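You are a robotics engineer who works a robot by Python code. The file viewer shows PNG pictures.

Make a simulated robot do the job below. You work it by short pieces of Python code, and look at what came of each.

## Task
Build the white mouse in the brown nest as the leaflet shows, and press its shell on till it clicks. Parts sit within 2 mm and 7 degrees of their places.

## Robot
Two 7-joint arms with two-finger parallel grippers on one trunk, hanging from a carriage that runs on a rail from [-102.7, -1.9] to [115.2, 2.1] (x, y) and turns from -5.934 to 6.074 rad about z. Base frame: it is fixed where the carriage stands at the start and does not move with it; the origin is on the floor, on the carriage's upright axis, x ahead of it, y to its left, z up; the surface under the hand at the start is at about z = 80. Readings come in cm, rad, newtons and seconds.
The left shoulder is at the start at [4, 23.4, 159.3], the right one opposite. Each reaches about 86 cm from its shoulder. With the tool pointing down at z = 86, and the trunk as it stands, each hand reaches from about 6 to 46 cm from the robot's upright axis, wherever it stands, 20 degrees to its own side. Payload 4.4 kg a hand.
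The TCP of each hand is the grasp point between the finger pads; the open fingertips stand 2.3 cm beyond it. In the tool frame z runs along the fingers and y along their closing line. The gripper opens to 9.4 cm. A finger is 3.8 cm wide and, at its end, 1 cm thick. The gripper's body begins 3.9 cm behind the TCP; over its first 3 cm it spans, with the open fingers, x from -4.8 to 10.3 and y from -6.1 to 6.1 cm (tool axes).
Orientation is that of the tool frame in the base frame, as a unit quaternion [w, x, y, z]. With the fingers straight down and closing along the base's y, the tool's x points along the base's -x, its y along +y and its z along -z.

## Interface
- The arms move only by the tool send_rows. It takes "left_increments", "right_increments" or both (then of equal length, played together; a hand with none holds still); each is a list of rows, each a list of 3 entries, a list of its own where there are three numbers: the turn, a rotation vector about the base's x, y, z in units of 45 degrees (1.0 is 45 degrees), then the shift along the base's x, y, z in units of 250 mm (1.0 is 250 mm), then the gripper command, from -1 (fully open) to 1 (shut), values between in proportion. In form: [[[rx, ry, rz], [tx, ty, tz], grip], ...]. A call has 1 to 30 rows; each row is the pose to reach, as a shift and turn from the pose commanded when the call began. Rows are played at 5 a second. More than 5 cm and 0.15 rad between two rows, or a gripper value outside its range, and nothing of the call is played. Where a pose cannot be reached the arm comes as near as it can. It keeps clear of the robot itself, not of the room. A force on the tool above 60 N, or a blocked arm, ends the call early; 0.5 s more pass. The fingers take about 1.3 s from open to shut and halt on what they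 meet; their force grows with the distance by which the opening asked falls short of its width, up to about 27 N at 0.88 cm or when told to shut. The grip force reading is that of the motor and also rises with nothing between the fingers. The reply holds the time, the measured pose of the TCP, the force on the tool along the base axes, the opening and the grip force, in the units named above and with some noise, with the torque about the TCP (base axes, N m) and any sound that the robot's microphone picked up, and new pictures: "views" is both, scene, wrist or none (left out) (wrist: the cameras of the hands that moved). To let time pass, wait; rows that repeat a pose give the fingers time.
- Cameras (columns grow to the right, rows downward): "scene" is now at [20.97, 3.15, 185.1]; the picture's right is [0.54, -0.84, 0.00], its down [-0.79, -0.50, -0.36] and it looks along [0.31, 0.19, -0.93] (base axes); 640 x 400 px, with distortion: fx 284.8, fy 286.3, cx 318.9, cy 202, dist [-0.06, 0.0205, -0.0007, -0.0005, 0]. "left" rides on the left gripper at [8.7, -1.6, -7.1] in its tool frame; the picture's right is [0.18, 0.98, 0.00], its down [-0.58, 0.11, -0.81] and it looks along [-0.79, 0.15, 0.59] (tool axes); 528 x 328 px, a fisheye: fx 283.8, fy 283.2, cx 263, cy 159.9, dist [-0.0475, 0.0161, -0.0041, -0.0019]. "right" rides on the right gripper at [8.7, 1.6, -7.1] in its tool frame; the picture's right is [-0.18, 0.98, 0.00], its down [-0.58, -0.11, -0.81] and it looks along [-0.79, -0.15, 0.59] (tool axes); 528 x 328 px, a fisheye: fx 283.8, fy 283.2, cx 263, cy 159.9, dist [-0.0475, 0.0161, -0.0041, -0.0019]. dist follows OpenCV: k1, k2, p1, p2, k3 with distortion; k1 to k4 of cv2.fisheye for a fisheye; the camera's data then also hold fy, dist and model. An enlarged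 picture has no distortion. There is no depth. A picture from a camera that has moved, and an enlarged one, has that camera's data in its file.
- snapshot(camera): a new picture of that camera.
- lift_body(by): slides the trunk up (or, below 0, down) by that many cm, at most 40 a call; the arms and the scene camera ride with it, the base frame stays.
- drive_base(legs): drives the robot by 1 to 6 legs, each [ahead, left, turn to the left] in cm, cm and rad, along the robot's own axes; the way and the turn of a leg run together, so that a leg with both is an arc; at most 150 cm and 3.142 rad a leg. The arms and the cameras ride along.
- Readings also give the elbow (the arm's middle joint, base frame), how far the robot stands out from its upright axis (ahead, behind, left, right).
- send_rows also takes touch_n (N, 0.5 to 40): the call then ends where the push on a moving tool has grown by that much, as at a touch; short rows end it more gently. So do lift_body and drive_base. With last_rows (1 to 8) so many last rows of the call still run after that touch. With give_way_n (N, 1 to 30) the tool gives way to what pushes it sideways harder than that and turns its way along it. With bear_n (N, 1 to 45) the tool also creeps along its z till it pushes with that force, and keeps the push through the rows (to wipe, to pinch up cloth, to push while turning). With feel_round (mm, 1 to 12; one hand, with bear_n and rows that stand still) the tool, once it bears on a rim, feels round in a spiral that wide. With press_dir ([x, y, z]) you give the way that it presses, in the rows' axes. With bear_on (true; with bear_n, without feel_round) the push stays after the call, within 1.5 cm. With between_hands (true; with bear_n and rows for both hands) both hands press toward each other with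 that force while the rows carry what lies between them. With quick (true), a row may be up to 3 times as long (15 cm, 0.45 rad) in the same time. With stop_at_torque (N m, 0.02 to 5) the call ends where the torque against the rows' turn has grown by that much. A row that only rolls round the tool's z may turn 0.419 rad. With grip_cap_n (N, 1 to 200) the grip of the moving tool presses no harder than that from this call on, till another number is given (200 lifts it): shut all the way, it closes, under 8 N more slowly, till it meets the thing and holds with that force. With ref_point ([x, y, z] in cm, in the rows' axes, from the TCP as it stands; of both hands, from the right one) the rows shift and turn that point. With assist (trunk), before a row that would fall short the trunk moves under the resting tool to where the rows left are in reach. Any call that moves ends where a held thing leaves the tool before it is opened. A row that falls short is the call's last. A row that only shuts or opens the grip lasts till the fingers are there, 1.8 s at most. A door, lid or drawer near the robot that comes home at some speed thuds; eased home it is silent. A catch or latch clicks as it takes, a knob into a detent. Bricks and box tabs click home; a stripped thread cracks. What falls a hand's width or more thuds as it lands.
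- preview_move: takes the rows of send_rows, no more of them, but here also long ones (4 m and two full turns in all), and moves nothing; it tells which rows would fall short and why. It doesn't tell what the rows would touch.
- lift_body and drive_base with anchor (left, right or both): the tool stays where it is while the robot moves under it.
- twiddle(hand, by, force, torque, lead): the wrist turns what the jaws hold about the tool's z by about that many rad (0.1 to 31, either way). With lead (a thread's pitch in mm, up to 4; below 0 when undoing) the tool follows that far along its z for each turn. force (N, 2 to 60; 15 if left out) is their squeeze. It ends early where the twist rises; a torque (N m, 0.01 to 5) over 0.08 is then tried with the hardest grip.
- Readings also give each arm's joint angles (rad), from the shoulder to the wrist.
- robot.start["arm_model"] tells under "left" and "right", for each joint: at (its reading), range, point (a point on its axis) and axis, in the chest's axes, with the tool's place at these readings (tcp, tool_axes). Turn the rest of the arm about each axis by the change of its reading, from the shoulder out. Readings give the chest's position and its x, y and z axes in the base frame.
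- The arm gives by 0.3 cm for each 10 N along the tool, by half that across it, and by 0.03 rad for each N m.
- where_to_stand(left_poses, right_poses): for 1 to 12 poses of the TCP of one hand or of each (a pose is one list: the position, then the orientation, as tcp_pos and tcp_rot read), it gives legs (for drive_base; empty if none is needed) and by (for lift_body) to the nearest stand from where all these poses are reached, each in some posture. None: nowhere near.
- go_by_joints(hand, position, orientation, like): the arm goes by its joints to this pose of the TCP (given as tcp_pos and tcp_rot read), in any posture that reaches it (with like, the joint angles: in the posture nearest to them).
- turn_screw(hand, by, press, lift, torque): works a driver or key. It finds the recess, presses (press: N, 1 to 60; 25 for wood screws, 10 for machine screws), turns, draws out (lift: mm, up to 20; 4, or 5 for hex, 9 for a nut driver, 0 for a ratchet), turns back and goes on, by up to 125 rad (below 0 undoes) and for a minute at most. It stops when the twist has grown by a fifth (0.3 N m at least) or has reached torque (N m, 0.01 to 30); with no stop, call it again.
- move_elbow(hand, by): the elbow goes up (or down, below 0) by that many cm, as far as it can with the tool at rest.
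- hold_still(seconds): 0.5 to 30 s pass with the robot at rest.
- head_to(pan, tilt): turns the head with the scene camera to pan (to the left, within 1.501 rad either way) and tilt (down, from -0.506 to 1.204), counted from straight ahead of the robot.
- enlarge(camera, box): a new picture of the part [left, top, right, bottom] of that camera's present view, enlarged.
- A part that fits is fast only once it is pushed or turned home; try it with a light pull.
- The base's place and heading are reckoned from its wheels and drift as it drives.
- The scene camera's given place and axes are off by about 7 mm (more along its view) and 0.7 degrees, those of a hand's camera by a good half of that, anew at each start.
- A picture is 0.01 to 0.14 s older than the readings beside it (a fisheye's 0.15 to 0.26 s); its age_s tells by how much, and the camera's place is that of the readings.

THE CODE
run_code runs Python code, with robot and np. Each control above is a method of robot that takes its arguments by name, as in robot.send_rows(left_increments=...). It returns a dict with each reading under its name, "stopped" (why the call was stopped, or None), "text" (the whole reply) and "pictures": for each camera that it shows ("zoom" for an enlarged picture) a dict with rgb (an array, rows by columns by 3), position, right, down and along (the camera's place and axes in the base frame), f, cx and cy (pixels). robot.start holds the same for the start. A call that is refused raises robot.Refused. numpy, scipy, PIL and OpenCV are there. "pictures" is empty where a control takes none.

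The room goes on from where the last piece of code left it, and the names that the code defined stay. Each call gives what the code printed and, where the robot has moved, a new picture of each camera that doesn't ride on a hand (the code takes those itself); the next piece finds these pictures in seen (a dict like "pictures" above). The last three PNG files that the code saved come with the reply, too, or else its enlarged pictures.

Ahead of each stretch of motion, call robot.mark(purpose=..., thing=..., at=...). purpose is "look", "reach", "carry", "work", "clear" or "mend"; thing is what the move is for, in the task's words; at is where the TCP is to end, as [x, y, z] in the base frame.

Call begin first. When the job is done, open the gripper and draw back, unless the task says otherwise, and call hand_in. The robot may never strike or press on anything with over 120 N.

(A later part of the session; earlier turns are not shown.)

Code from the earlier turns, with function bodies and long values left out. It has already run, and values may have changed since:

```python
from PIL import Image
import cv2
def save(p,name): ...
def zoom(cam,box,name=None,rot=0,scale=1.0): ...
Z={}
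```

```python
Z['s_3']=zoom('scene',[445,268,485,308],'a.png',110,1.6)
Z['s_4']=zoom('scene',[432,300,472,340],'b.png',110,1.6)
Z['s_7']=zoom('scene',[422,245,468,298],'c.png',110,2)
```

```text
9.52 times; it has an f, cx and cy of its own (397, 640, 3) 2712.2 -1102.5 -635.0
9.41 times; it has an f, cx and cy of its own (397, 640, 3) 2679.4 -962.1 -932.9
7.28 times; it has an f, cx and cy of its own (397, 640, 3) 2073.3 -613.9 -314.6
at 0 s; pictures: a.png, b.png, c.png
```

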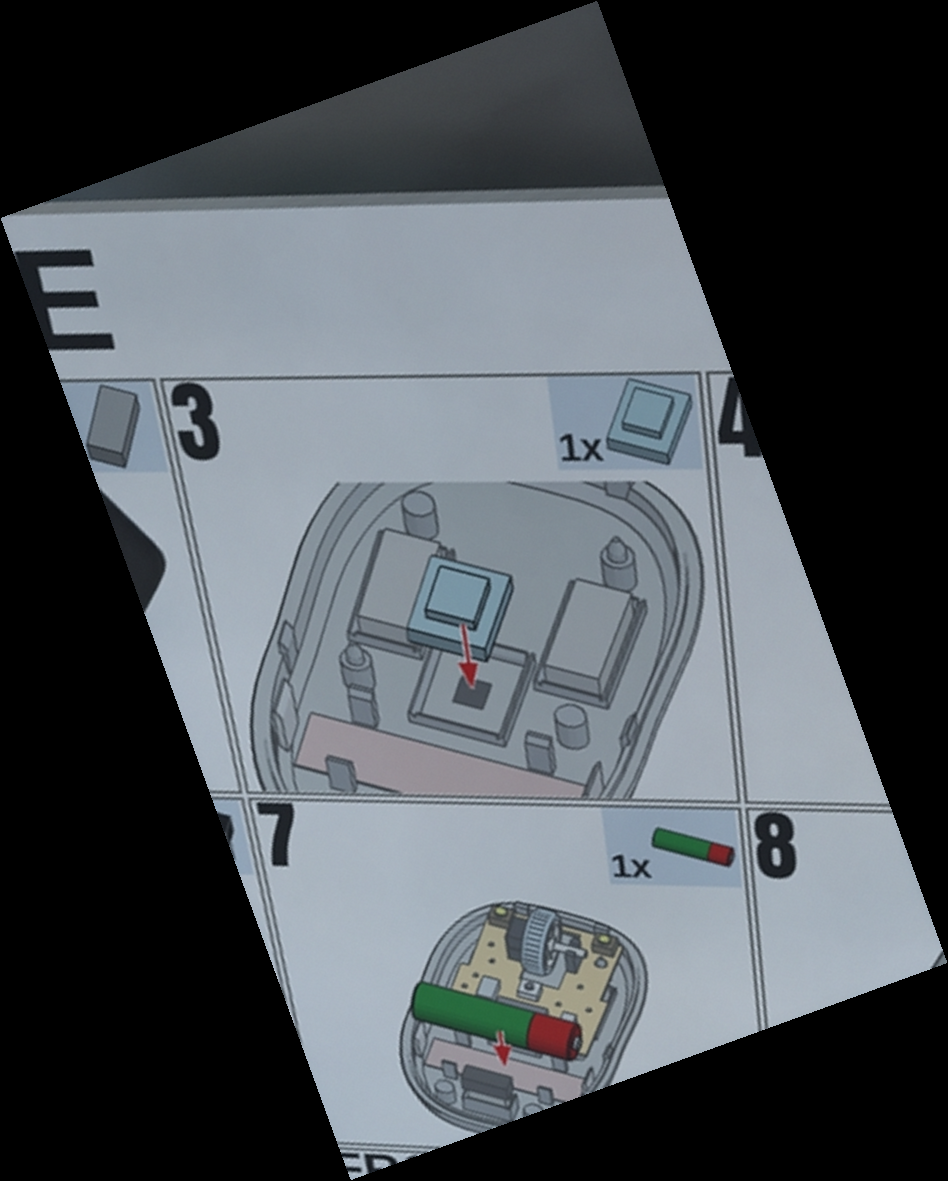

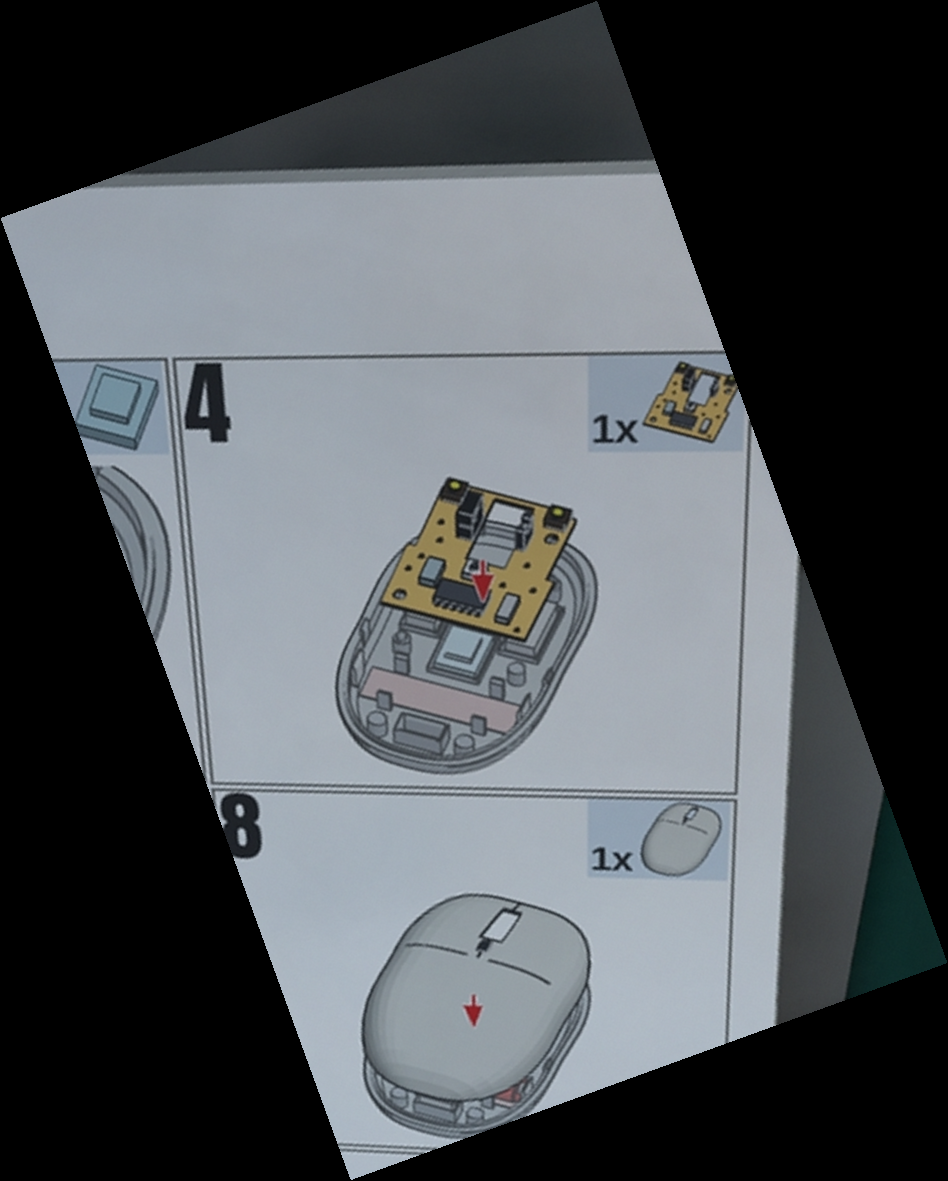

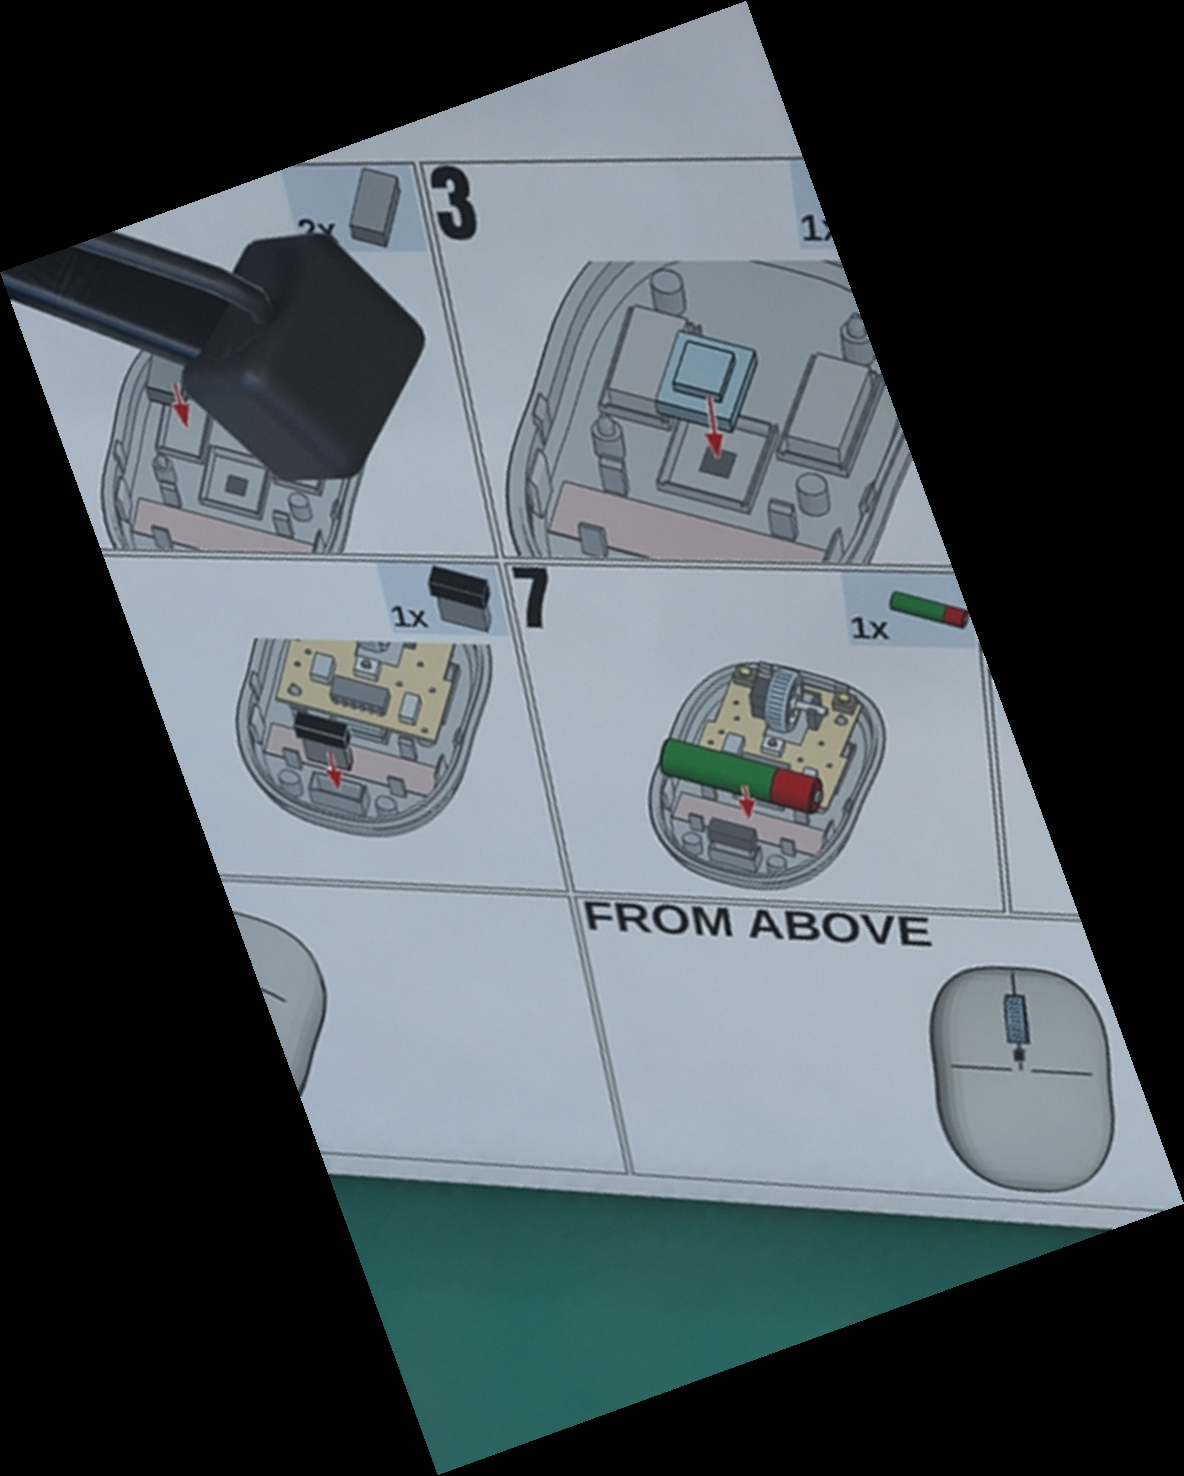

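```python
from scipy.spatial.transform import Rotation as Rot, Slerp
from scipy.optimize import least_squares
np.set_printoptions(precision=3,suppress=True,linewidth=150)
def ray(p,u,v,s=1.0):
    # u,v in picture scaled by s
    u=(u+0.5)/s-0.5; v=(v+0.5)/s-0.5
    d=np.array(p['along'])+np.array(p['right'])*(u-p['cx'])/p['f']+np.array(p['down'])*(v-p['cy'])/p.get('fy',p['f'])
    return np.array(p['position'],float), d/np.linalg.norm(d)
def onz(p,u,v,z,s=1.0):
    o,d=ray(p,u,v,s); return o+d*(z-o[2])/d[2]
def tri(rays):
    A=np.zeros((3,3));b=np.zeros(3)
    for o,d in rays:
        M=np.eye(3)-np.outer(d,d);A+=M;b+=M@o
    x=np.linalg.solve(A,b)
    return x,[np.linalg.norm(np.cross(x-o,d)) for o,d in rays]
def proj(p,X,s=1.0):
    X=np.atleast_2d(X)-np.array(p['position'])
    z=X@np.array(p['along'])
    u=p['cx']+p['f']*(X@np.array(p['right']))/z; v=p['cy']+p.get('fy',p['f'])*(X@np.array(p['down']))/z
    return np.stack([(u+0.5)*s-0.5,(v+0.5)*s-0.5],1)
pairs={'sensor':((485,395),(546,646)),'postFL':((656,401),(356,716)),'postRR':((428,445),(572,575)),'bossL':((359,241),(761,768)),
'nestFL':((857,378),(186,803)),'nestFR':((641,750),(131,303)),'w1':((830,282),(286,867)),'dongle':((428,35),(793,968)),'tabc':((586,137),(601,911)),'tabc2':((676,187),(487,897))}
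for k,(a,b) in pairs.items():
    print(k,*tri([ray(Z['s_nest'],*a,2),ray(Z['l_nest'],*b,2)]))
print('w2',onz(Z['s_nest'],960,594,80.4,2))
print('lens',onz(Z['s_tray'],938,530,80.4,2))
print('pcb',onz(Z['s_tray'],400,400,80.4,2))
print('bat',onz(Z['s_tray'],550,588,81.4,2))
print('wholder',onz(Z['s_tray'],657,378,81.4,2))
print('wheel',onz(Z['s_wheel'],641,400,81,2))
print('shell',onz(Z['s_shell'],595,400,81.5,2))
print('leaflet bottom',onz(Z['s_other'],852,362,80,2))
```

```text
sensor [56.508 13.405 78.75 ] [np.float64(0.747797903087775), np.float64(0.7477979030877766)]
postFL [58.219  9.984 79.447] [np.float64(0.6807427981281372), np.float64(0.680742798128141)]
postRR [54.725 13.83  79.066] [np.float64(0.7261005486002587), np.float64(0.7261005486002575)]
bossL [57.375 17.582 80.503] [np.float64(0.8613600806186755), np.float64(0.8613600806186752)]
nestFL [61.284  6.476 78.967] [np.float64(0.6775260542163404), np.float64(0.677526054216337)]
nestFR [51.793  6.176 77.588] [np.float64(0.5720002291100189), np.float64(0.5720002291100288)]
w1 [63.227  8.202 78.214] [np.float64(0.7458001129390428), np.float64(0.7458001129390374)]
dongle [62.422 18.901 80.374] [np.float64(0.932726648027624), np.float64(0.9327266480276146)]
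tabc [63.1   14.791 78.456] [np.float64(0.8940835080054753), np.float64(0.8940835080054831)]
tabc2 [63.266 12.388 78.277] [np.float64(0.8301318543709613), np.float64(0.8301318543709624)]
w2 [57.226  1.628 80.4  ]
lens [ 47.137 -13.815  80.4  ]
pcb [41.885  1.634 80.4  ]
bat [39.301 -4.79  81.4  ]
wholder [46.377 -4.532 81.4  ]
wheel [26.112  3.845 81.   ]
shell [73.546 10.941 81.5  ]
leaflet bottom [ 32.948 -19.164  80.   ]
at 0 s; pictures: none, as the robot has not moved
```

```python
def q2R(q): return Rot.from_quat([q[1],q[2],q[3],q[0]])
def R2q(R):
    q=R.as_quat(); return [float(q[3]),float(q[0]),float(q[1]),float(q[2])]
def rectify(p,O,U,V,ur,vr,res,grid=1.0,name=None,label=True):
    us=np.arange(ur[0],ur[1],1/res); vs=np.arange(vr[0],vr[1],1/res)
    uu,vv=np.meshgrid(us,vs)
    X=np.array(O,float)+uu[...,None]*np.array(U,float)+vv[...,None]*np.array(V,float)
    uv=proj(p,X.reshape(-1,3)).reshape(*uu.shape,2).astype(np.float32)
    im=cv2.remap(p['rgb'],uv[...,0],uv[...,1],cv2.INTER_CUBIC)
    if grid:
        ov=im.copy()
        for g in np.arange(np.ceil(ur[0]/grid)*grid,ur[1],grid):
            x=int(round((g-ur[0])*res)); cv2.line(ov,(x,0),(x,im.shape[0]),(255,255,0),1)
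        for g in np.arange(np.ceil(vr[0]/grid)*grid,vr[1],grid):
            y=int(round((g-vr[0])*res)); cv2.line(ov,(0,y),(im.shape[1],y),(255,255,0),1)
        im=cv2.addWeighted(ov,0.3,im,0.7,0)
        for g in np.arange(np.ceil(ur[0]/grid)*grid,ur[1],grid):
            x=int(round((g-ur[0])*res)); cv2.putText(im,'%g'%round(g,2),(x+2,12),0,0.4,(255,255,0),1)
        for g in np.arange(np.ceil(vr[0]/grid)*grid,vr[1],grid):
            y=int(round((g-vr[0])*res)); cv2.putText(im,'%g'%round(g,2),(2,y-2),0,0.4,(255,255,0),1)
    if name: Image.fromarray(im).save(name)
    return im
def gam(im,g=0.6): return (255*(im/255.)**g).astype(np.uint8)
Z['l_f1']=zoom('left',[50,50,180,210]); Z['l_f2']=zoom('left',[330,80,450,230])
P=np.array(robot.start['left_tcp_pos']);Rm=q2R(robot.start['left_tcp_rot']).as_matrix()
a=rectify(Z['l_f1'],P-4.7*Rm[:,1],Rm[:,0],Rm[:,2],(-3.5,3.5),(-4,3.5),70)
b=rectify(Z['l_f2'],P+4.7*Rm[:,1],Rm[:,0],Rm[:,2],(-3.5,3.5),(-4,3.5),70)
Image.fromarray(gam(np.hstack([a,b]))).save('a.png')
Image.fromarray(gam(np.hstack([Z['l_f1']['rgb'],Z['l_f2']['rgb']]))).save('b.png')
Z['s_rf']=zoom('scene',[445,200,515,275],'c.png',0,1.6)
r=robot.snapshot(camera='left'); print(r.keys()); print(r['text']); print({k:v for k,v in r['pictures']['left'].items() if k!='rgb'})
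for i in range(3):
    r=robot.snapshot(camera='left'); print({k:v for k,v in r['pictures']['left'].items() if k in('position','along')})
```

```text
2.40 times; it has an f, cx and cy of its own (528, 528, 3) 679.8 725.2 370.1
2.81 times; it has an f, cx and cy of its own (528, 528, 3) 797.8 -162.4 282.1
5.16 times; it has an f, cx and cy of its own (397, 640, 3) 1470.1 -530.7 10.0
dict_keys(['stopped', 'text', 'taken', 'pictures'])
taken
{'position': array([ 32.49,  15.91, 114.84]), 'right': array([-0.183,  0.983,  0.   ]), 'down': array([0.581, 0.108, 0.806]), 'along': array([ 0.793,  0.148, -0.591]), 'f': 283.8, 'cx': 263.0, 'cy': 159.9, 'fy': 283.2, 'dist': array([-0.048,  0.016, -0.004, -0.002]), 'model': 'fisheye', 'age_s': 0.228}
{'position': array([ 32.49,  15.91, 114.84]), 'along': array([ 0.793,  0.148, -0.591])}
{'position': array([ 32.49,  15.91, 114.84]), 'along': array([ 0.793,  0.148, -0.591])}
{'position': array([ 32.49,  15.91, 114.84]), 'along': array([ 0.793,  0.148, -0.591])}
at 0 s; pictures: a.png, b.png, c.png
```

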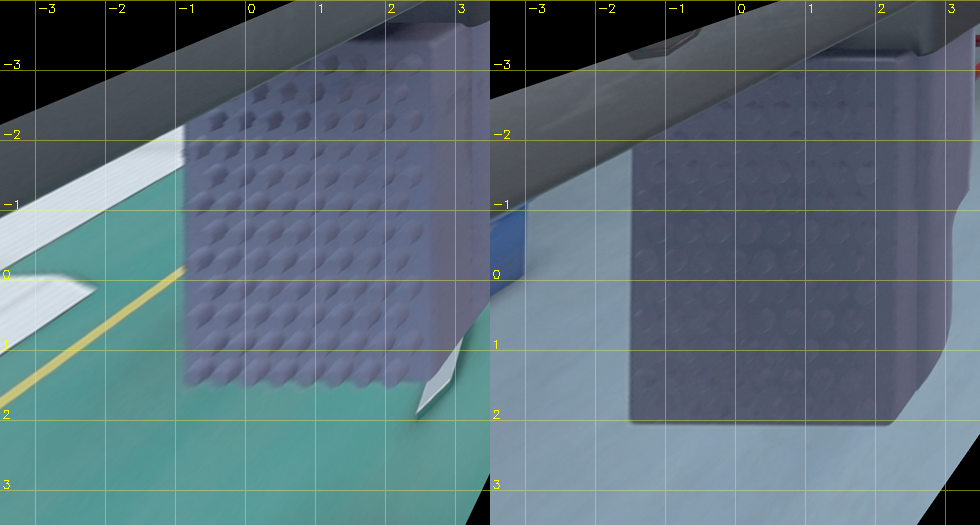

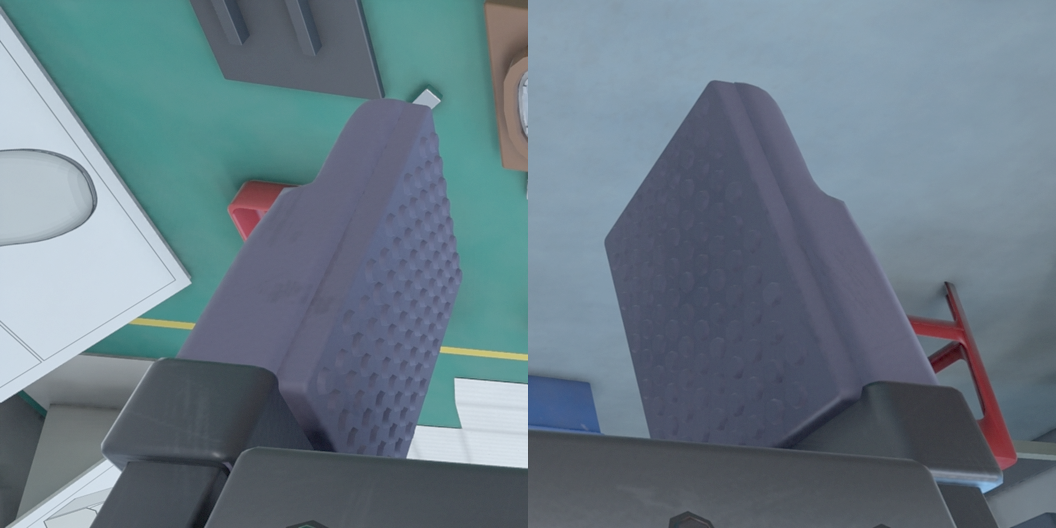

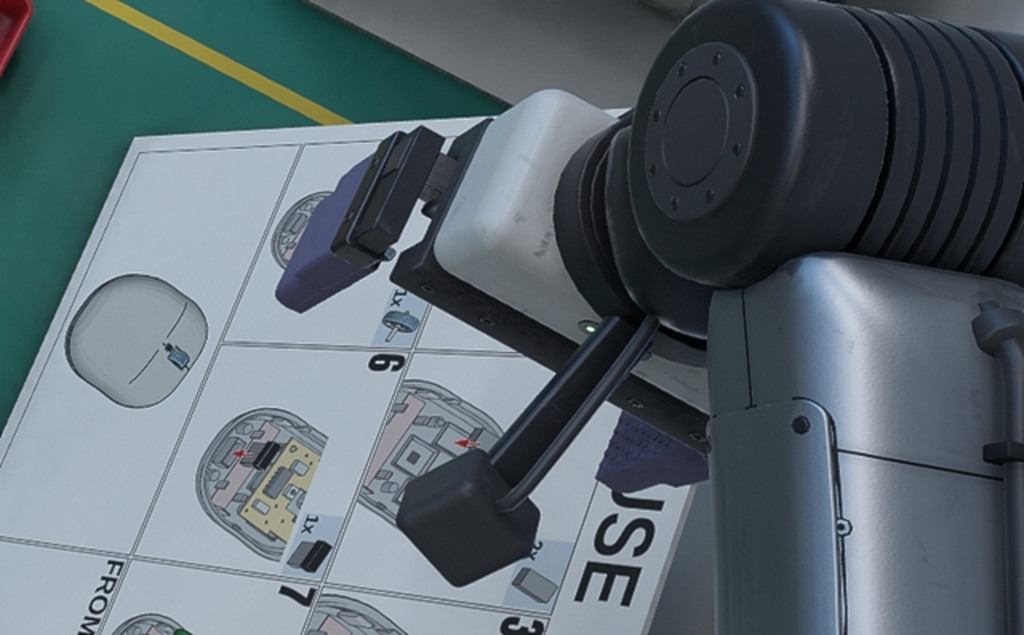

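```python
def zoom(cam,box,name=None,rot=0,scale=1.0):
    r=robot.enlarge(camera=cam,box=[int(round(b)) for b in box]); p=r['pictures']['zoom']; p['cam']=cam
    if name:
        im=Image.fromarray(p['rgb'])
        if scale!=1: im=im.resize((int(im.width*scale),int(im.height*scale)),Image.LANCZOS)
        if rot: im=im.rotate(rot,expand=True,resample=Image.BICUBIC)
        im.save(name)
    return p
def ticks(im,step=50):
    im=im.copy()
    for x in range(0,im.shape[1],step):
        for y in range(0,im.shape[0],step):
            cv2.drawMarker(im,(x,y),(255,255,0),cv2.MARKER_CROSS,4,1)
    return im
Z['l_t1']=zoom('left',[120,52,190,126]); Z['l_t2']=zoom('left',[330,85,400,155])
Z['r_t1']=zoom('right',[125,90,195,160]); Z['r_t2']=zoom('right',[340,52,410,126])
Image.fromarray(gam(np.vstack([np.hstack([Z['l_t1']['rgb'],Z['l_t2']['rgb']]),np.hstack([Z['r_t1']['rgb'],Z['r_t2']['rgb']])]))).save('a.png')
Z['l_base']=zoom('left',[182,25,264,95],'b.png',0,2.5); print(Z['l_base']['f'])
```

```text
1608.2
at 0 s; pictures: a.png, b.png
```

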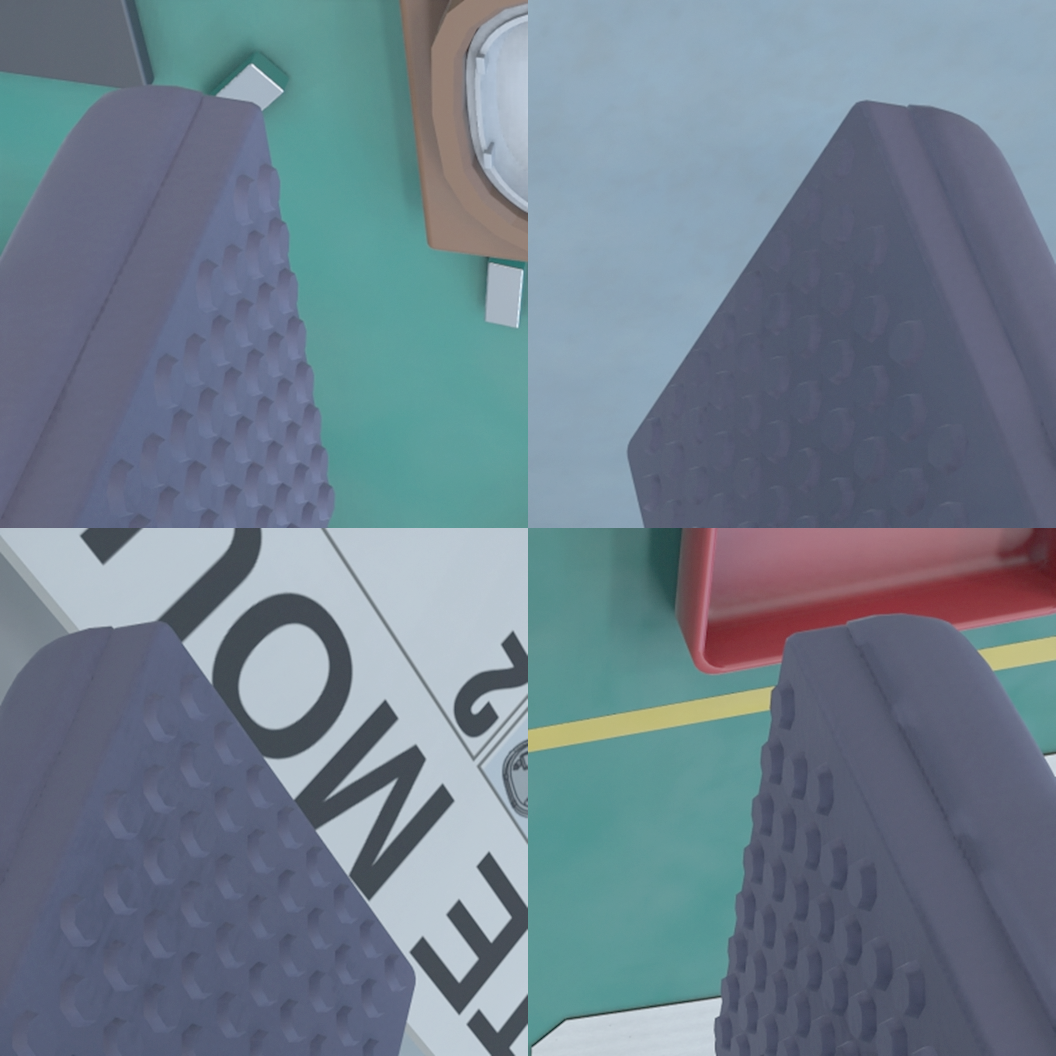

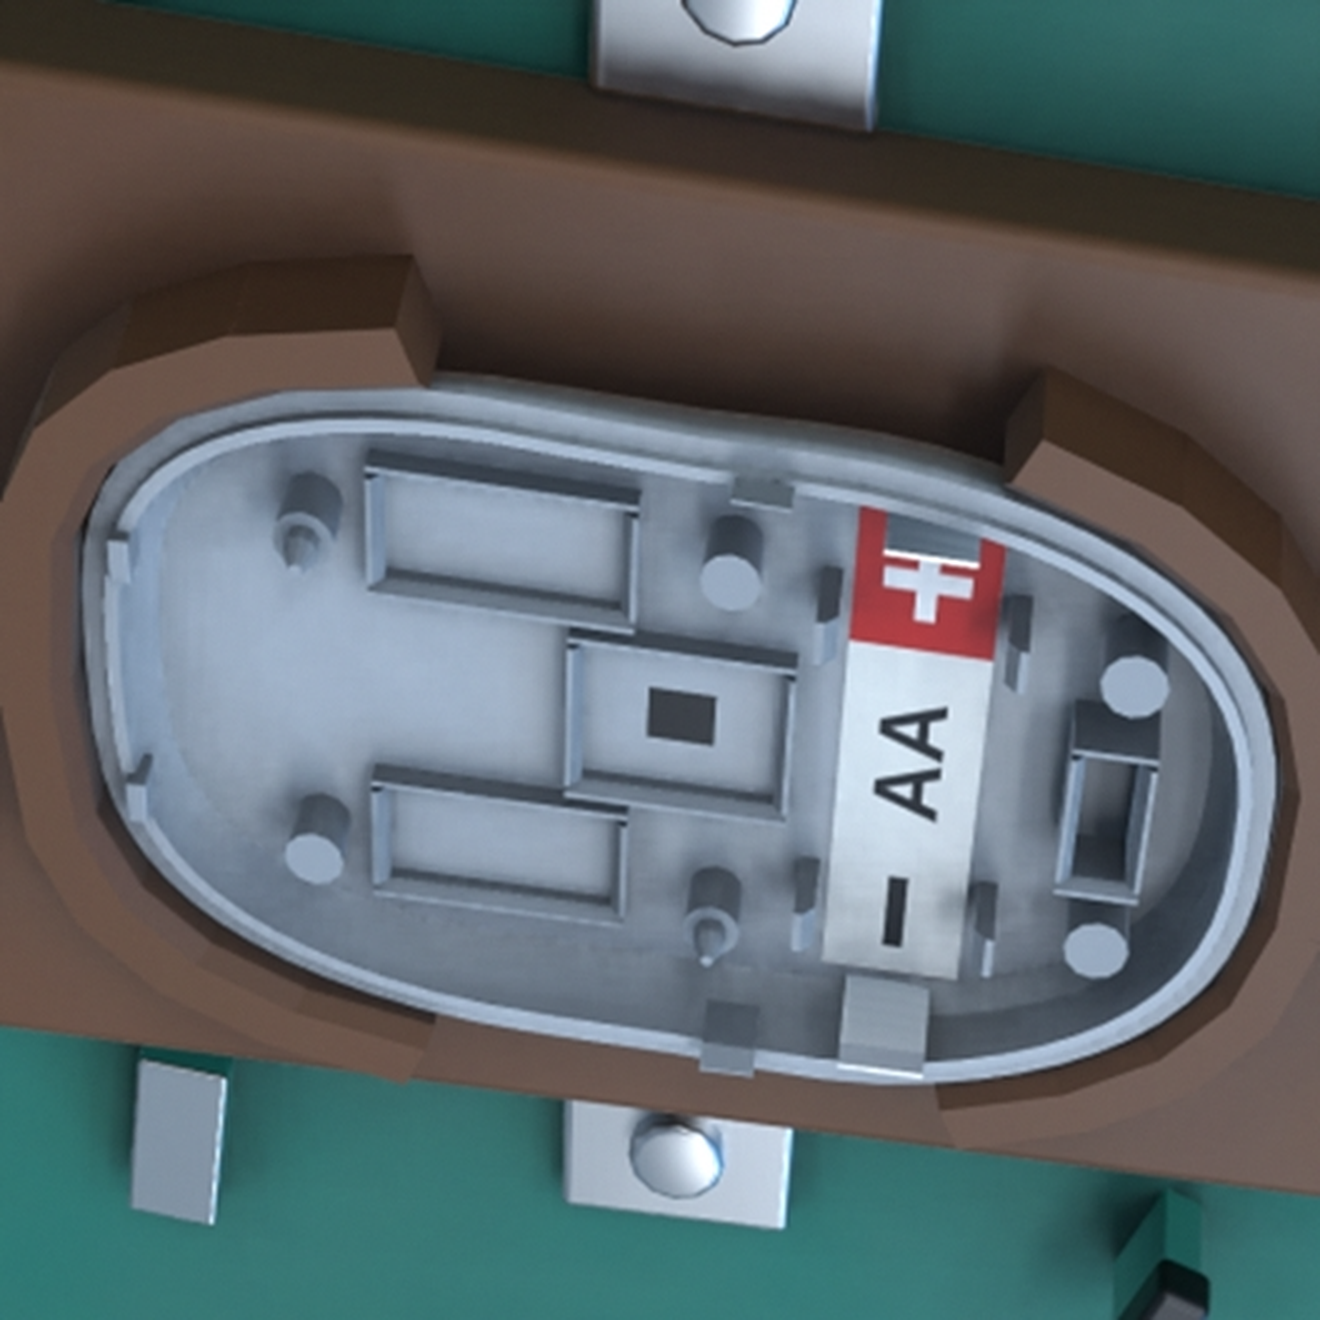

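```python
R0=Rot.from_matrix(np.diag([-1.,1,-1]))
def Ryaw(deg,tilt=0): return Rot.from_euler('z',deg,degrees=True)*R0*Rot.from_euler('y',tilt,degrees=True)
def pose(p,R): return [float(x) for x in p]+R2q(R)
poses=[pose([62,8.2,82.4],Ryaw(0)),pose([57,11,84],Ryaw(-90)),pose([57,11,84],Ryaw(90)),pose([46.5,-13,82.4],Ryaw(-58)),pose([41,2.5,82.4],Ryaw(-62)),pose([38.5,-4,82.8],Ryaw(0)),pose([73,11.5,82.5],Ryaw(-30))]
print(robot.where_to_stand(left_poses=poses)['text'])
print(robot.where_to_stand(left_poses=poses+[pose([25.5,4.7,83],Ryaw(0))])['text'])
# nominal mounts
def mount_nom(p,pos,q):
    Rt=q2R(q).as_matrix(); Rc=np.stack([p['right'],p['down'],p['along']],1)
    return Rt.T@(p['position']-np.array(pos)), Rt.T@Rc
print(mount_nom(Z['l_t1'],robot.start['left_tcp_pos'],robot.start['left_tcp_rot']))
print(mount_nom(Z['r_t1'],robot.start['right_tcp_pos'],robot.start['right_tcp_rot']))
AM=robot.start['arm_model']
def fk(side,q,chest,Rch=np.eye(3)):
    m=AM[side]; R=np.eye(3); t=np.zeros(3); pts=[]
    for i in range(7):
        a=np.array(m['axis'][i]);a=a/np.linalg.norm(a); p=np.array(m['point'][i])
        pts.append(Rch@(R@p+t)+chest)
        Ri=Rot.from_rotvec(a*(q[i]-m['at'][i])).as_matrix()
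        t=R@(p-Ri@p)+t; R=R@Ri
    return Rch@(R@np.array(m['tcp'])+t)+chest, Rch@R@np.array(m['tool_axes']).T, np.array(pts)
def ik(side,p,Rr,chest,q0=None):
    m=AM[side]; lo,hi=np.array(m['range']).T; q0=np.array(m['at'] if q0 is None else q0)
    def f(q):
        P,R,_=fk(side,q,chest); return np.r_[P-p,20*(Rot.from_matrix(R)*Rr.inv()).as_rotvec(),0.05*(q-q0)]
    s=least_squares(f,np.clip(q0,lo+.051,hi-.051),bounds=(lo+.05,hi-.05)); return s.x,np.linalg.norm(s.fun[:6])
for ch in ([20,0.4,143],[16,0.3,139]):
    print(ch)
    for ps in poses+[pose([25.5,4.7,83],Ryaw(0))]:
        q,e=ik('left',np.array(ps[:3]),q2R(ps[3:]),np.array(ch)); print(ps[:3],q,round(e,2),fk('left',q,np.array(ch))[2][3])
Z['s_wheel2']=zoom('scene',[313,288,337,306],'a.png',0,1.5)
Z['s_pcb']=zoom('scene',[340,252,366,274],'b.png',0,1.5)
```

```text
legs: [[23.17, 0.42, 0.0]]
by: -30.0
legs: [[23.17, 0.42, 0.0]]
by: -30.0
(array([ 8.8  , -1.664, -7.177]), array([[ 0.183, -0.581, -0.793],
       [ 0.983,  0.107,  0.149],
       [-0.002, -0.807,  0.591]]))
(array([ 8.58,  1.69, -7.29]), array([[-0.186, -0.581, -0.793],
       [ 0.983, -0.11 , -0.149],
       [-0.001, -0.807,  0.591]]))
[20, 0.4, 143]
[62.0, 8.2, 82.4] [ 0.209  0.039 -0.562  1.25   0.145 -1.409  0.523] 0.0 [ 34.374  23.618 106.883]
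[57.0, 11.0, 84.0] [ 0.274  0.345 -0.963  1.502  0.428 -1.394 -0.709] 0.0 [ 35.478  34.102 108.721]
[57.0, 11.0, 84.0] [-0.051 -0.207 -0.117  1.502 -0.212 -1.476  1.7  ] 0.0 [ 25.233  15.792 106.315]
[46.5, -13.0, 82.4] [ 0.156 -0.177 -1.069  1.167  0.053 -1.397  0.055] 0.0 [ 31.144  14.532 107.3  ]
[41.0, 2.5, 82.4] [-0.011  0.241 -1.06   1.655  0.108 -1.439 -0.023] 0.0 [ 25.101  30.113 105.965]
[38.5, -4.0, 82.8] [-0.218 -0.029 -0.845  1.57  -0.183 -1.447  0.853] 0.0 [ 17.933  20.423 106.073]
[73.0, 11.5, 82.5] [ 0.534  0.013 -0.591  0.775  0.315 -1.241 -0.11 ] 0.0 [ 45.29   22.6   112.059]
[25.5, 4.7, 83.0] [-0.539  0.205 -0.835  1.829 -0.274 -1.325  0.89 ] 0.0 [  6.748  29.198 110.049]
[16, 0.3, 139]
[62.0, 8.2, 82.4] [ 0.296  0.031 -0.542  1.26   0.177 -1.501  0.504] 0.0 [ 33.478  23.287 103.925]
[57.0, 11.0, 84.0] [ 0.347  0.335 -0.917  1.522  0.478 -1.489 -0.745] 0.0 [ 34.103  33.711 105.626]
[57.0, 11.0, 84.0] [ 0.044 -0.208 -0.117  1.522 -0.201 -1.591  1.695] 0.0 [ 24.721  15.666 102.605]
[46.5, -13.0, 82.4] [ 0.228 -0.174 -1.039  1.239  0.11  -1.504  0.025] 0.0 [ 29.783  14.607 103.886]
[41.0, 2.5, 82.4] [ 0.06   0.242 -1.025  1.733  0.176 -1.556 -0.051] 0.0 [ 23.825  30.101 102.162]
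[38.5, -4.0, 82.8] [-0.15  -0.037 -0.826  1.656 -0.135 -1.581  0.817] 0.0 [ 16.506  20.044 101.768]
[73.0, 11.5, 82.5] [ 0.633 -0.004 -0.565  0.725  0.332 -1.296 -0.142] 0.0 [ 44.279  21.907 110.377]
[25.5, 4.7, 83.0] [-0.482  0.207 -0.827  1.957 -0.221 -1.482  0.844] 0.0 [  4.652  29.188 105.134]
at 0 s; pictures: scene, a.png, b.png
```

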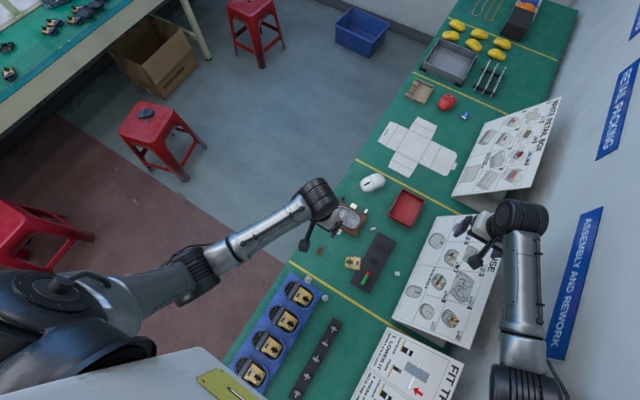

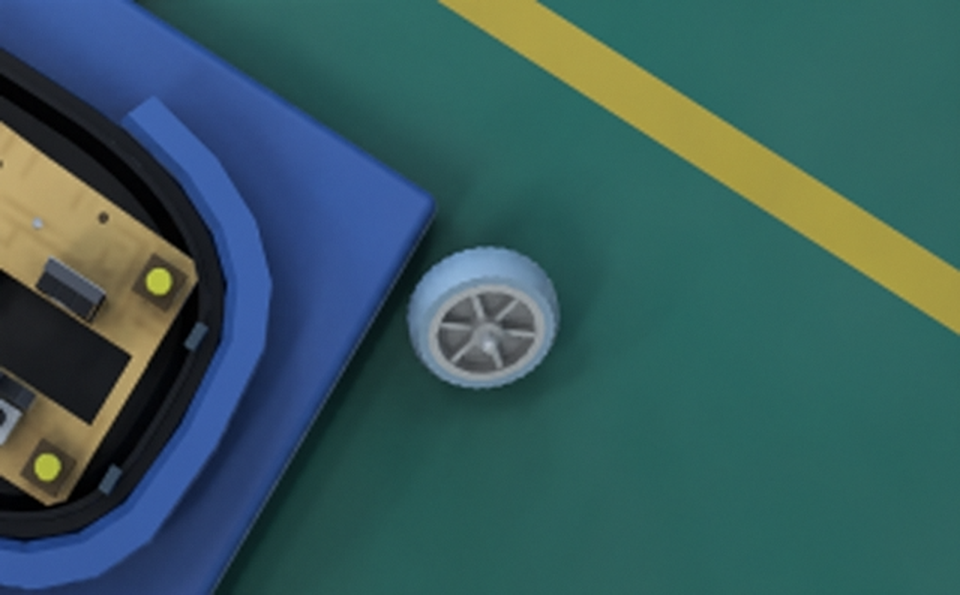

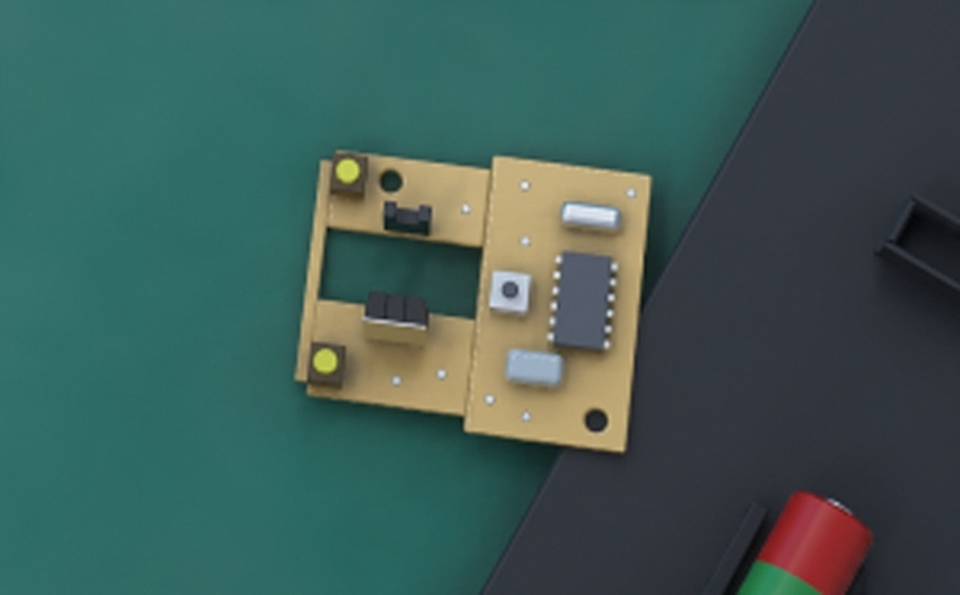

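```python
S0=robot.start['pictures']['scene']
def undist(p,u,v):
    K=np.array([[p['f'],0,p['cx']],[0,p['fy'],p['cy']],[0,0,1]])
    pt=np.array([[[u,v]]],float)
    o=cv2.fisheye.undistortPoints(pt,K,np.array(p['dist']),P=K) if p.get('model')=='fisheye' else cv2.undistortPoints(pt,K,np.array(p['dist']),P=K)
    return o[0,0]
for uv in [(578,12),(548,98),(478,205),(390,317),(437,217),(452,195)]: print(uv,onz(S0,*undist(S0,*uv),79.5))
Rr=robot.snapshot(camera='right')['pictures']['right']
print('leaflet bottom left',tri([ray(S0,*undist(S0,437,217)),ray(Rr,*undist(Rr,319,48))]))
print('digit3',tri([ray(S0,*undist(S0,487.5,268)),ray(Rr,*undist(Rr,133,4))]))
print('top corner ray',[onz(Rr,*undist(Rr,214,204),z) for z in (100,104,108)])
CMD={'left':[np.array(robot.start['left_tcp_pos']),Ryaw(0),-1.0],'right':[np.array(robot.start['right_tcp_pos']),Ryaw(0),-1.0]}
def gap2g(g): return float(np.clip(1-2*g/9.4,-1,1))
def make_rows(side,way,v=3.0,w=0.13,ease=True):
    # way: list of (pos,R,grip); smooth polyline, rows relative to CMD
    p0,Rc,g0=CMD[side]; pts=[(p0,Rc,g0)]+[(np.array(p,float),R,g) for p,R,g in way]
    L=[max(np.linalg.norm(b[0]-a[0])/v,(b[1]*a[1].inv()).magnitude()/w,1e-3) for a,b in zip(pts,pts[1:])]
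    T=np.r_[0,np.cumsum(L)]; n=max(1,int(np.ceil(T[-1]+(1 if ease and T[-1]>1 else 0))))
    st=np.ones(n)
    if ease and n>2: st[0]=st[-1]=0.5
    ts=np.cumsum(st)/st.sum()*T[-1]; rows=[]
    for t in ts:
        i=min(np.searchsorted(T,t-1e-9)-1,len(L)-1); i=max(i,0); s=min(1,(t-T[i])/L[i]); a,b=pts[i],pts[i+1]
        p=a[0]+(b[0]-a[0])*s; R=Rot.from_rotvec((b[1]*a[1].inv()).as_rotvec()*s)*a[1]
        rows.append([((R*Rc.inv()).as_rotvec()/(np.pi/4)).tolist(),((p-p0)/25).tolist(),float(b[2])])
    return rows,list(pts[-1])
rows,end=make_rows('right',[([52,-15.5,118],Ryaw(125),-1)])
print(len(rows),robot.preview_move(right_increments=rows)['text'])
```

```text
(578, 12) [232.105 -37.851  79.5  ]
(548, 98) [160.242 -39.792  79.5  ]
(478, 205) [ 88.896 -29.794  79.5  ]
(390, 317) [ 32.795 -18.673  79.5  ]
(437, 217) [ 75.217 -17.558  79.5  ]
(452, 195) [ 87.198 -19.008  79.5  ]
leaflet bottom left (array([ 70.209, -15.655,  88.324]), [np.float64(0.44292288946666697), np.float64(0.4429228894666759)])
digit3 (array([ 53.052, -27.904, 109.047]), [np.float64(1.6155606587409816), np.float64(1.6155606587410036)])
top corner ray [array([ 88.621, -35.183, 100.   ]), array([ 81.254, -32.243, 104.   ]), array([ 73.888, -29.304, 108.   ])]
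18 every row is in reach
at 0 s; pictures: scene
```

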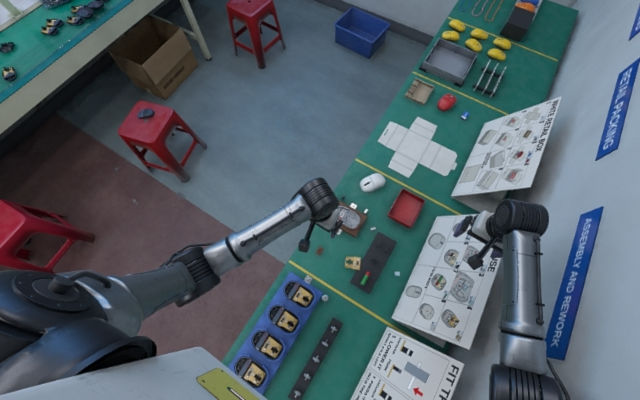

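```python
for z in (100,104,108,112): print(onz(Z['s_other'],1227,520,z,2), onz(Z['s_other'],1200,588,z,2), onz(S0,*undist(S0,531,187),z))
print(onz(Z['s_other'],1097,510,80,2),onz(Z['s_other'],852,362,80,2))
ch=np.array([0.02,0.06,159.25])
for P,R in [([52,-15.5,118],Ryaw(125)),([55,-12,124],Ryaw(125)),([58,-12,124],Ryaw(135)),([60,-10,122],Ryaw(145))]:
    q,e=ik('right',np.array(P),R,ch); print(P,q,round(e,2),fk('right',q,ch)[2][3])
    rows,end=make_rows('right',[(P,R,-1)]); r=robot.preview_move(right_increments=rows); print(r['text'],r.keys())
for ch in ([23,0.4,146],[23,0.4,144]):
    print(ch)
    for ps in poses+[pose([25.5,4.7,83],Ryaw(0))]:
        q,e=ik('left',np.array(ps[:3]),q2R(ps[3:]),np.array(ch)); print(ps[:3],q,round(e,2),fk('left',q,np.array(ch))[2][3])
```

```text
[ 34.73  -37.207 100.   ] [ 30.616 -37.175 100.   ] [ 91.742 -36.7   100.   ]
[ 34.084 -35.31  104.   ] [ 30.162 -35.279 104.   ] [ 88.415 -34.827 104.   ]
[ 33.437 -33.413 108.   ] [ 29.709 -33.384 108.   ] [ 85.089 -32.953 108.   ]
[ 32.79  -31.516 112.   ] [ 29.256 -31.489 112.   ] [ 81.762 -31.08  112.   ]
[ 33.564 -38.553  80.   ] [ 32.948 -19.164  80.   ]
[52, -15.5, 118] [ 0.722  0.468 -0.993  1.541  0.833 -1.629 -1.356] 0.0 [ 28.192 -37.916 134.424]
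every row is in reach dict_keys(['stopped', 'text', 'every row is in reach', 'pictures'])
[55, -12, 124] [ 0.834  0.375 -0.965  1.499  0.864 -1.746 -1.336] 0.0 [ 31.732 -34.682 136.528]
every row is in reach dict_keys(['stopped', 'text', 'every row is in reach', 'pictures'])
[58, -12, 124] [ 0.885  0.332 -0.969  1.364  0.867 -1.71  -1.577] 0.0 [ 33.198 -33.161 137.685]
every row is in reach dict_keys(['stopped', 'text', 'every row is in reach', 'pictures'])
[60, -10, 122] [ 0.912  0.252 -0.995  1.204  0.845 -1.641 -1.795] 0.0 [ 34.261 -30.166 138.001]
every row is in reach dict_keys(['stopped', 'text', 'every row is in reach', 'pictures'])
[23, 0.4, 146]
[62.0, 8.2, 82.4] [ 0.152  0.042 -0.576  1.224  0.121 -1.331  0.538] 0.0 [ 35.28   23.694 109.346]
[57.0, 11.0, 84.0] [ 0.224  0.348 -0.997  1.469  0.389 -1.317 -0.683] 0.0 [ 36.657  34.136 111.174]
[57.0, 11.0, 84.0] [-0.113 -0.205 -0.113  1.469 -0.22  -1.382  1.704] 0.0 [ 25.964  15.854 109.295]
[46.5, -13.0, 82.4] [ 0.108 -0.187 -1.085  1.092  0.01  -1.308  0.08 ] 0.0 [ 32.363  14.16  110.088]
[41.0, 2.5, 82.4] [-0.059  0.234 -1.082  1.58   0.058 -1.346  0.001] 0.0 [ 26.281  29.824 108.908]
[38.5, -4.0, 82.8] [-0.26  -0.028 -0.854  1.489 -0.219 -1.342  0.885] 0.0 [ 19.373  20.419 109.363]
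[73.0, 11.5, 82.5] [ 0.47   0.02  -0.608  0.782  0.3   -1.184 -0.091] 0.0 [ 46.261  22.817 113.75 ]
[25.5, 4.7, 83.0] [-0.57   0.194 -0.836  1.718 -0.317 -1.207  0.929] 0.0 [  8.693  28.8   113.56 ]
[23, 0.4, 144]
[62.0, 8.2, 82.4] [ 0.14   0.055 -0.576  1.309  0.124 -1.398  0.545] 0.0 [ 34.829  24.214 107.248]
[57.0, 11.0, 84.0] [ 0.226  0.37  -0.994  1.544  0.398 -1.373 -0.665] 0.0 [ 36.702  34.924 109.429]
[57.0, 11.0, 84.0] [-0.128 -0.215 -0.115  1.544 -0.229 -1.442  1.69 ] 0.0 [ 25.416  15.493 107.395]
[46.5, -13.0, 82.4] [ 0.106 -0.165 -1.099  1.184  0.021 -1.379  0.09 ] 0.0 [ 32.268  14.946 107.871]
[41.0, 2.5, 82.4] [-0.059  0.251 -1.087  1.656  0.064 -1.406  0.01 ] 0.0 [ 26.265  30.457 107.016]
[38.5, -4.0, 82.8] [-0.271 -0.017 -0.866  1.565 -0.219 -1.404  0.883] 0.0 [ 18.954  20.832 107.417]
[73.0, 11.5, 82.5] [ 0.447  0.051 -0.615  0.905  0.306 -1.266 -0.066] 0.0 [ 45.516  23.965 111.3  ]
[25.5, 4.7, 83.0] [-0.584  0.212 -0.851  1.793 -0.319 -1.262  0.929] 0.0 [  8.254  29.408 111.911]
at 0 s; pictures: scene
```

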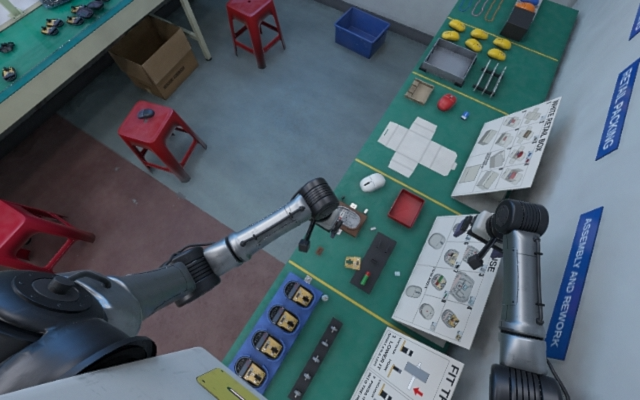

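```python
a=zoom('right',[0,270,70,328]); b=zoom('scene',[560,205,615,290])
Image.fromarray(a['rgb']).save('a.png');Image.fromarray(b['rgb']).save('b.png')
```

```text
at 0 s; pictures: a.png, b.png
```

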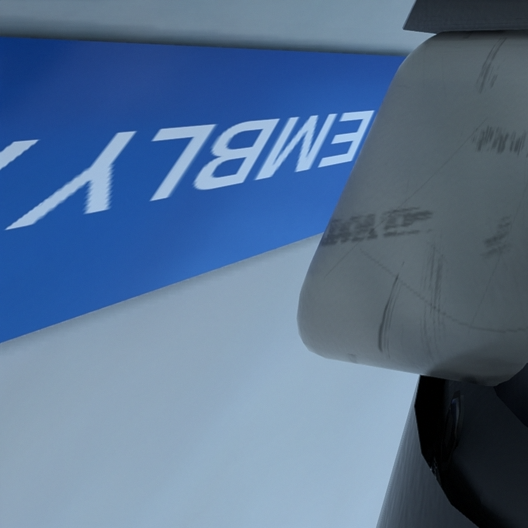

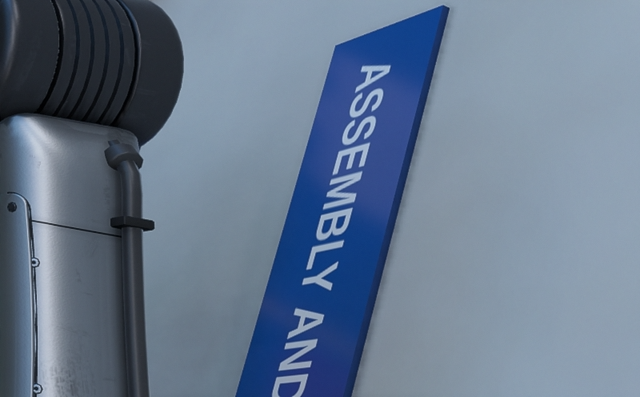

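```python
print(tri([ray(a,125,131),ray(b,302,282)]))
print(tri([ray(a,224,123),ray(b,313,247)]))
```

```text
(array([ 59.103, -39.945, 123.027]), [np.float64(0.25524943641161807), np.float64(0.25524943641162995)])
(array([ 61.24 , -39.87 , 123.035]), [np.float64(0.43008823049656014), np.float64(0.43008823049655404)])
at 0 s; pictures: none, as the robot has not moved
```

```python
LOG=[]; LAST=dict(robot.start)
def show(r,side='left'):
    print('t',r['time'],'stop',r['stopped'],'pos',r[side+'_tcp_pos'],'F',r[side+'_ft_force'],'T',r[side+'_wrist_torque'],'gap',r[side+'_finger_gap'],'gf',r[side+'_gripper_force'],'elb',r[side+'_elbow'],'chest',r['chest position'])
    ex={k:v for k,v in r.items() if k not in robot.start}
    if ex: print('  extra',ex)
def upd(r):
    global LAST
    LAST=r; LOG.append({k:v for k,v in r.items() if k!='pictures'})
def send(side,rows,end,**kw):
    r=robot.send_rows(**{side+'_increments':rows},**kw); upd(r)
    if r['stopped'] is None: CMD[side]=[np.array(end[0],float),end[1],end[2]]
    else: CMD[side]=[np.array(r[side+'_tcp_pos']),q2R(r[side+'_tcp_rot']),end[2]]
    show(r,side); return r
def go(side,way,v=3.0,w=0.13,hold=0,**kw):
    rows,end=make_rows(side,way,v,w); rows+= [rows[-1]]*hold
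    return send(side,rows,end,**kw)
robot.mark(purpose='clear',thing='idle right hand, clear of the leaflet and wall',at=[59,-9.5,125])
r=go('right',[([58.3,-14.5,118.5],Ryaw(25),-1)]); print(r['stands out'],r['right_joint angles'])
```

```text
t 1.4 stop None pos [58.08, -14.3, 118.34] F [0.2, -0.9, 0.4] T [-0.02, -0.02, 0.0] gap 9.41 gf 0.1 elb [29.51, -29.6, 132.17] chest [0.03, 0.06, 159.25]
  extra {"right joints allow a turn about the tool's z of": [3.491, -3.316]}
[63.4, 9.4, 38.5, 37.8] [0.686, 0.22, -0.663, 1.269, 0.553, -1.723, 0.101]
at 1 s; pictures: scene
```

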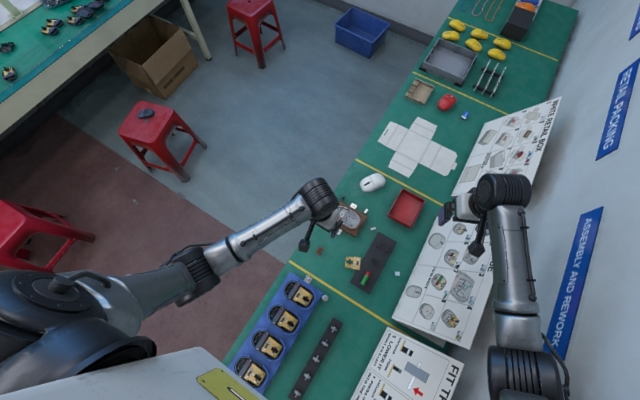

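```python
r=go('right',[([59,-9.5,125],Ryaw(140),-1)],w=0.145); print(r['stands out'],r['right_joint angles'])
```

```text
t 5.0 stop None pos [58.99, -9.46, 125.13] F [0.6, 0.0, 0.1] T [-0.01, -0.03, 0.01] gap 9.41 gf 0.2 elb [34.72, -31.41, 139.29] chest [0.02, 0.06, 159.25]
  extra {"right joints allow a turn about the tool's z of": [5.061, -1.396]}
[67.1, 9.4, 38.5, 39.8] [0.951, 0.286, -1.037, 1.302, 0.915, -1.686, -1.627]
at 5 s; pictures: scene
```

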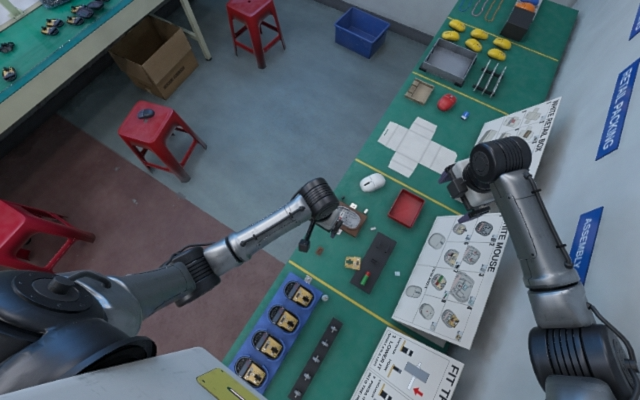

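```python
Rs=robot.snapshot(camera='right')['pictures']['right']; save(Rs,'a.png')
r=robot.move_elbow(hand='right',by=-2.5); upd(r); show(r,'right'); print(r['stands out'])
```

```text
t 5.7 stop None pos [58.94, -9.41, 125.1] F [0.2, -0.2, 0.8] T [-0.02, 0.0, 0.02] gap 9.41 gf 0.1 elb [33.59, -30.01, 136.99] chest [0.01, 0.07, 159.22]
[67.0, 9.4, 38.5, 38.0]
at 6 s; pictures: scene, a.png
```

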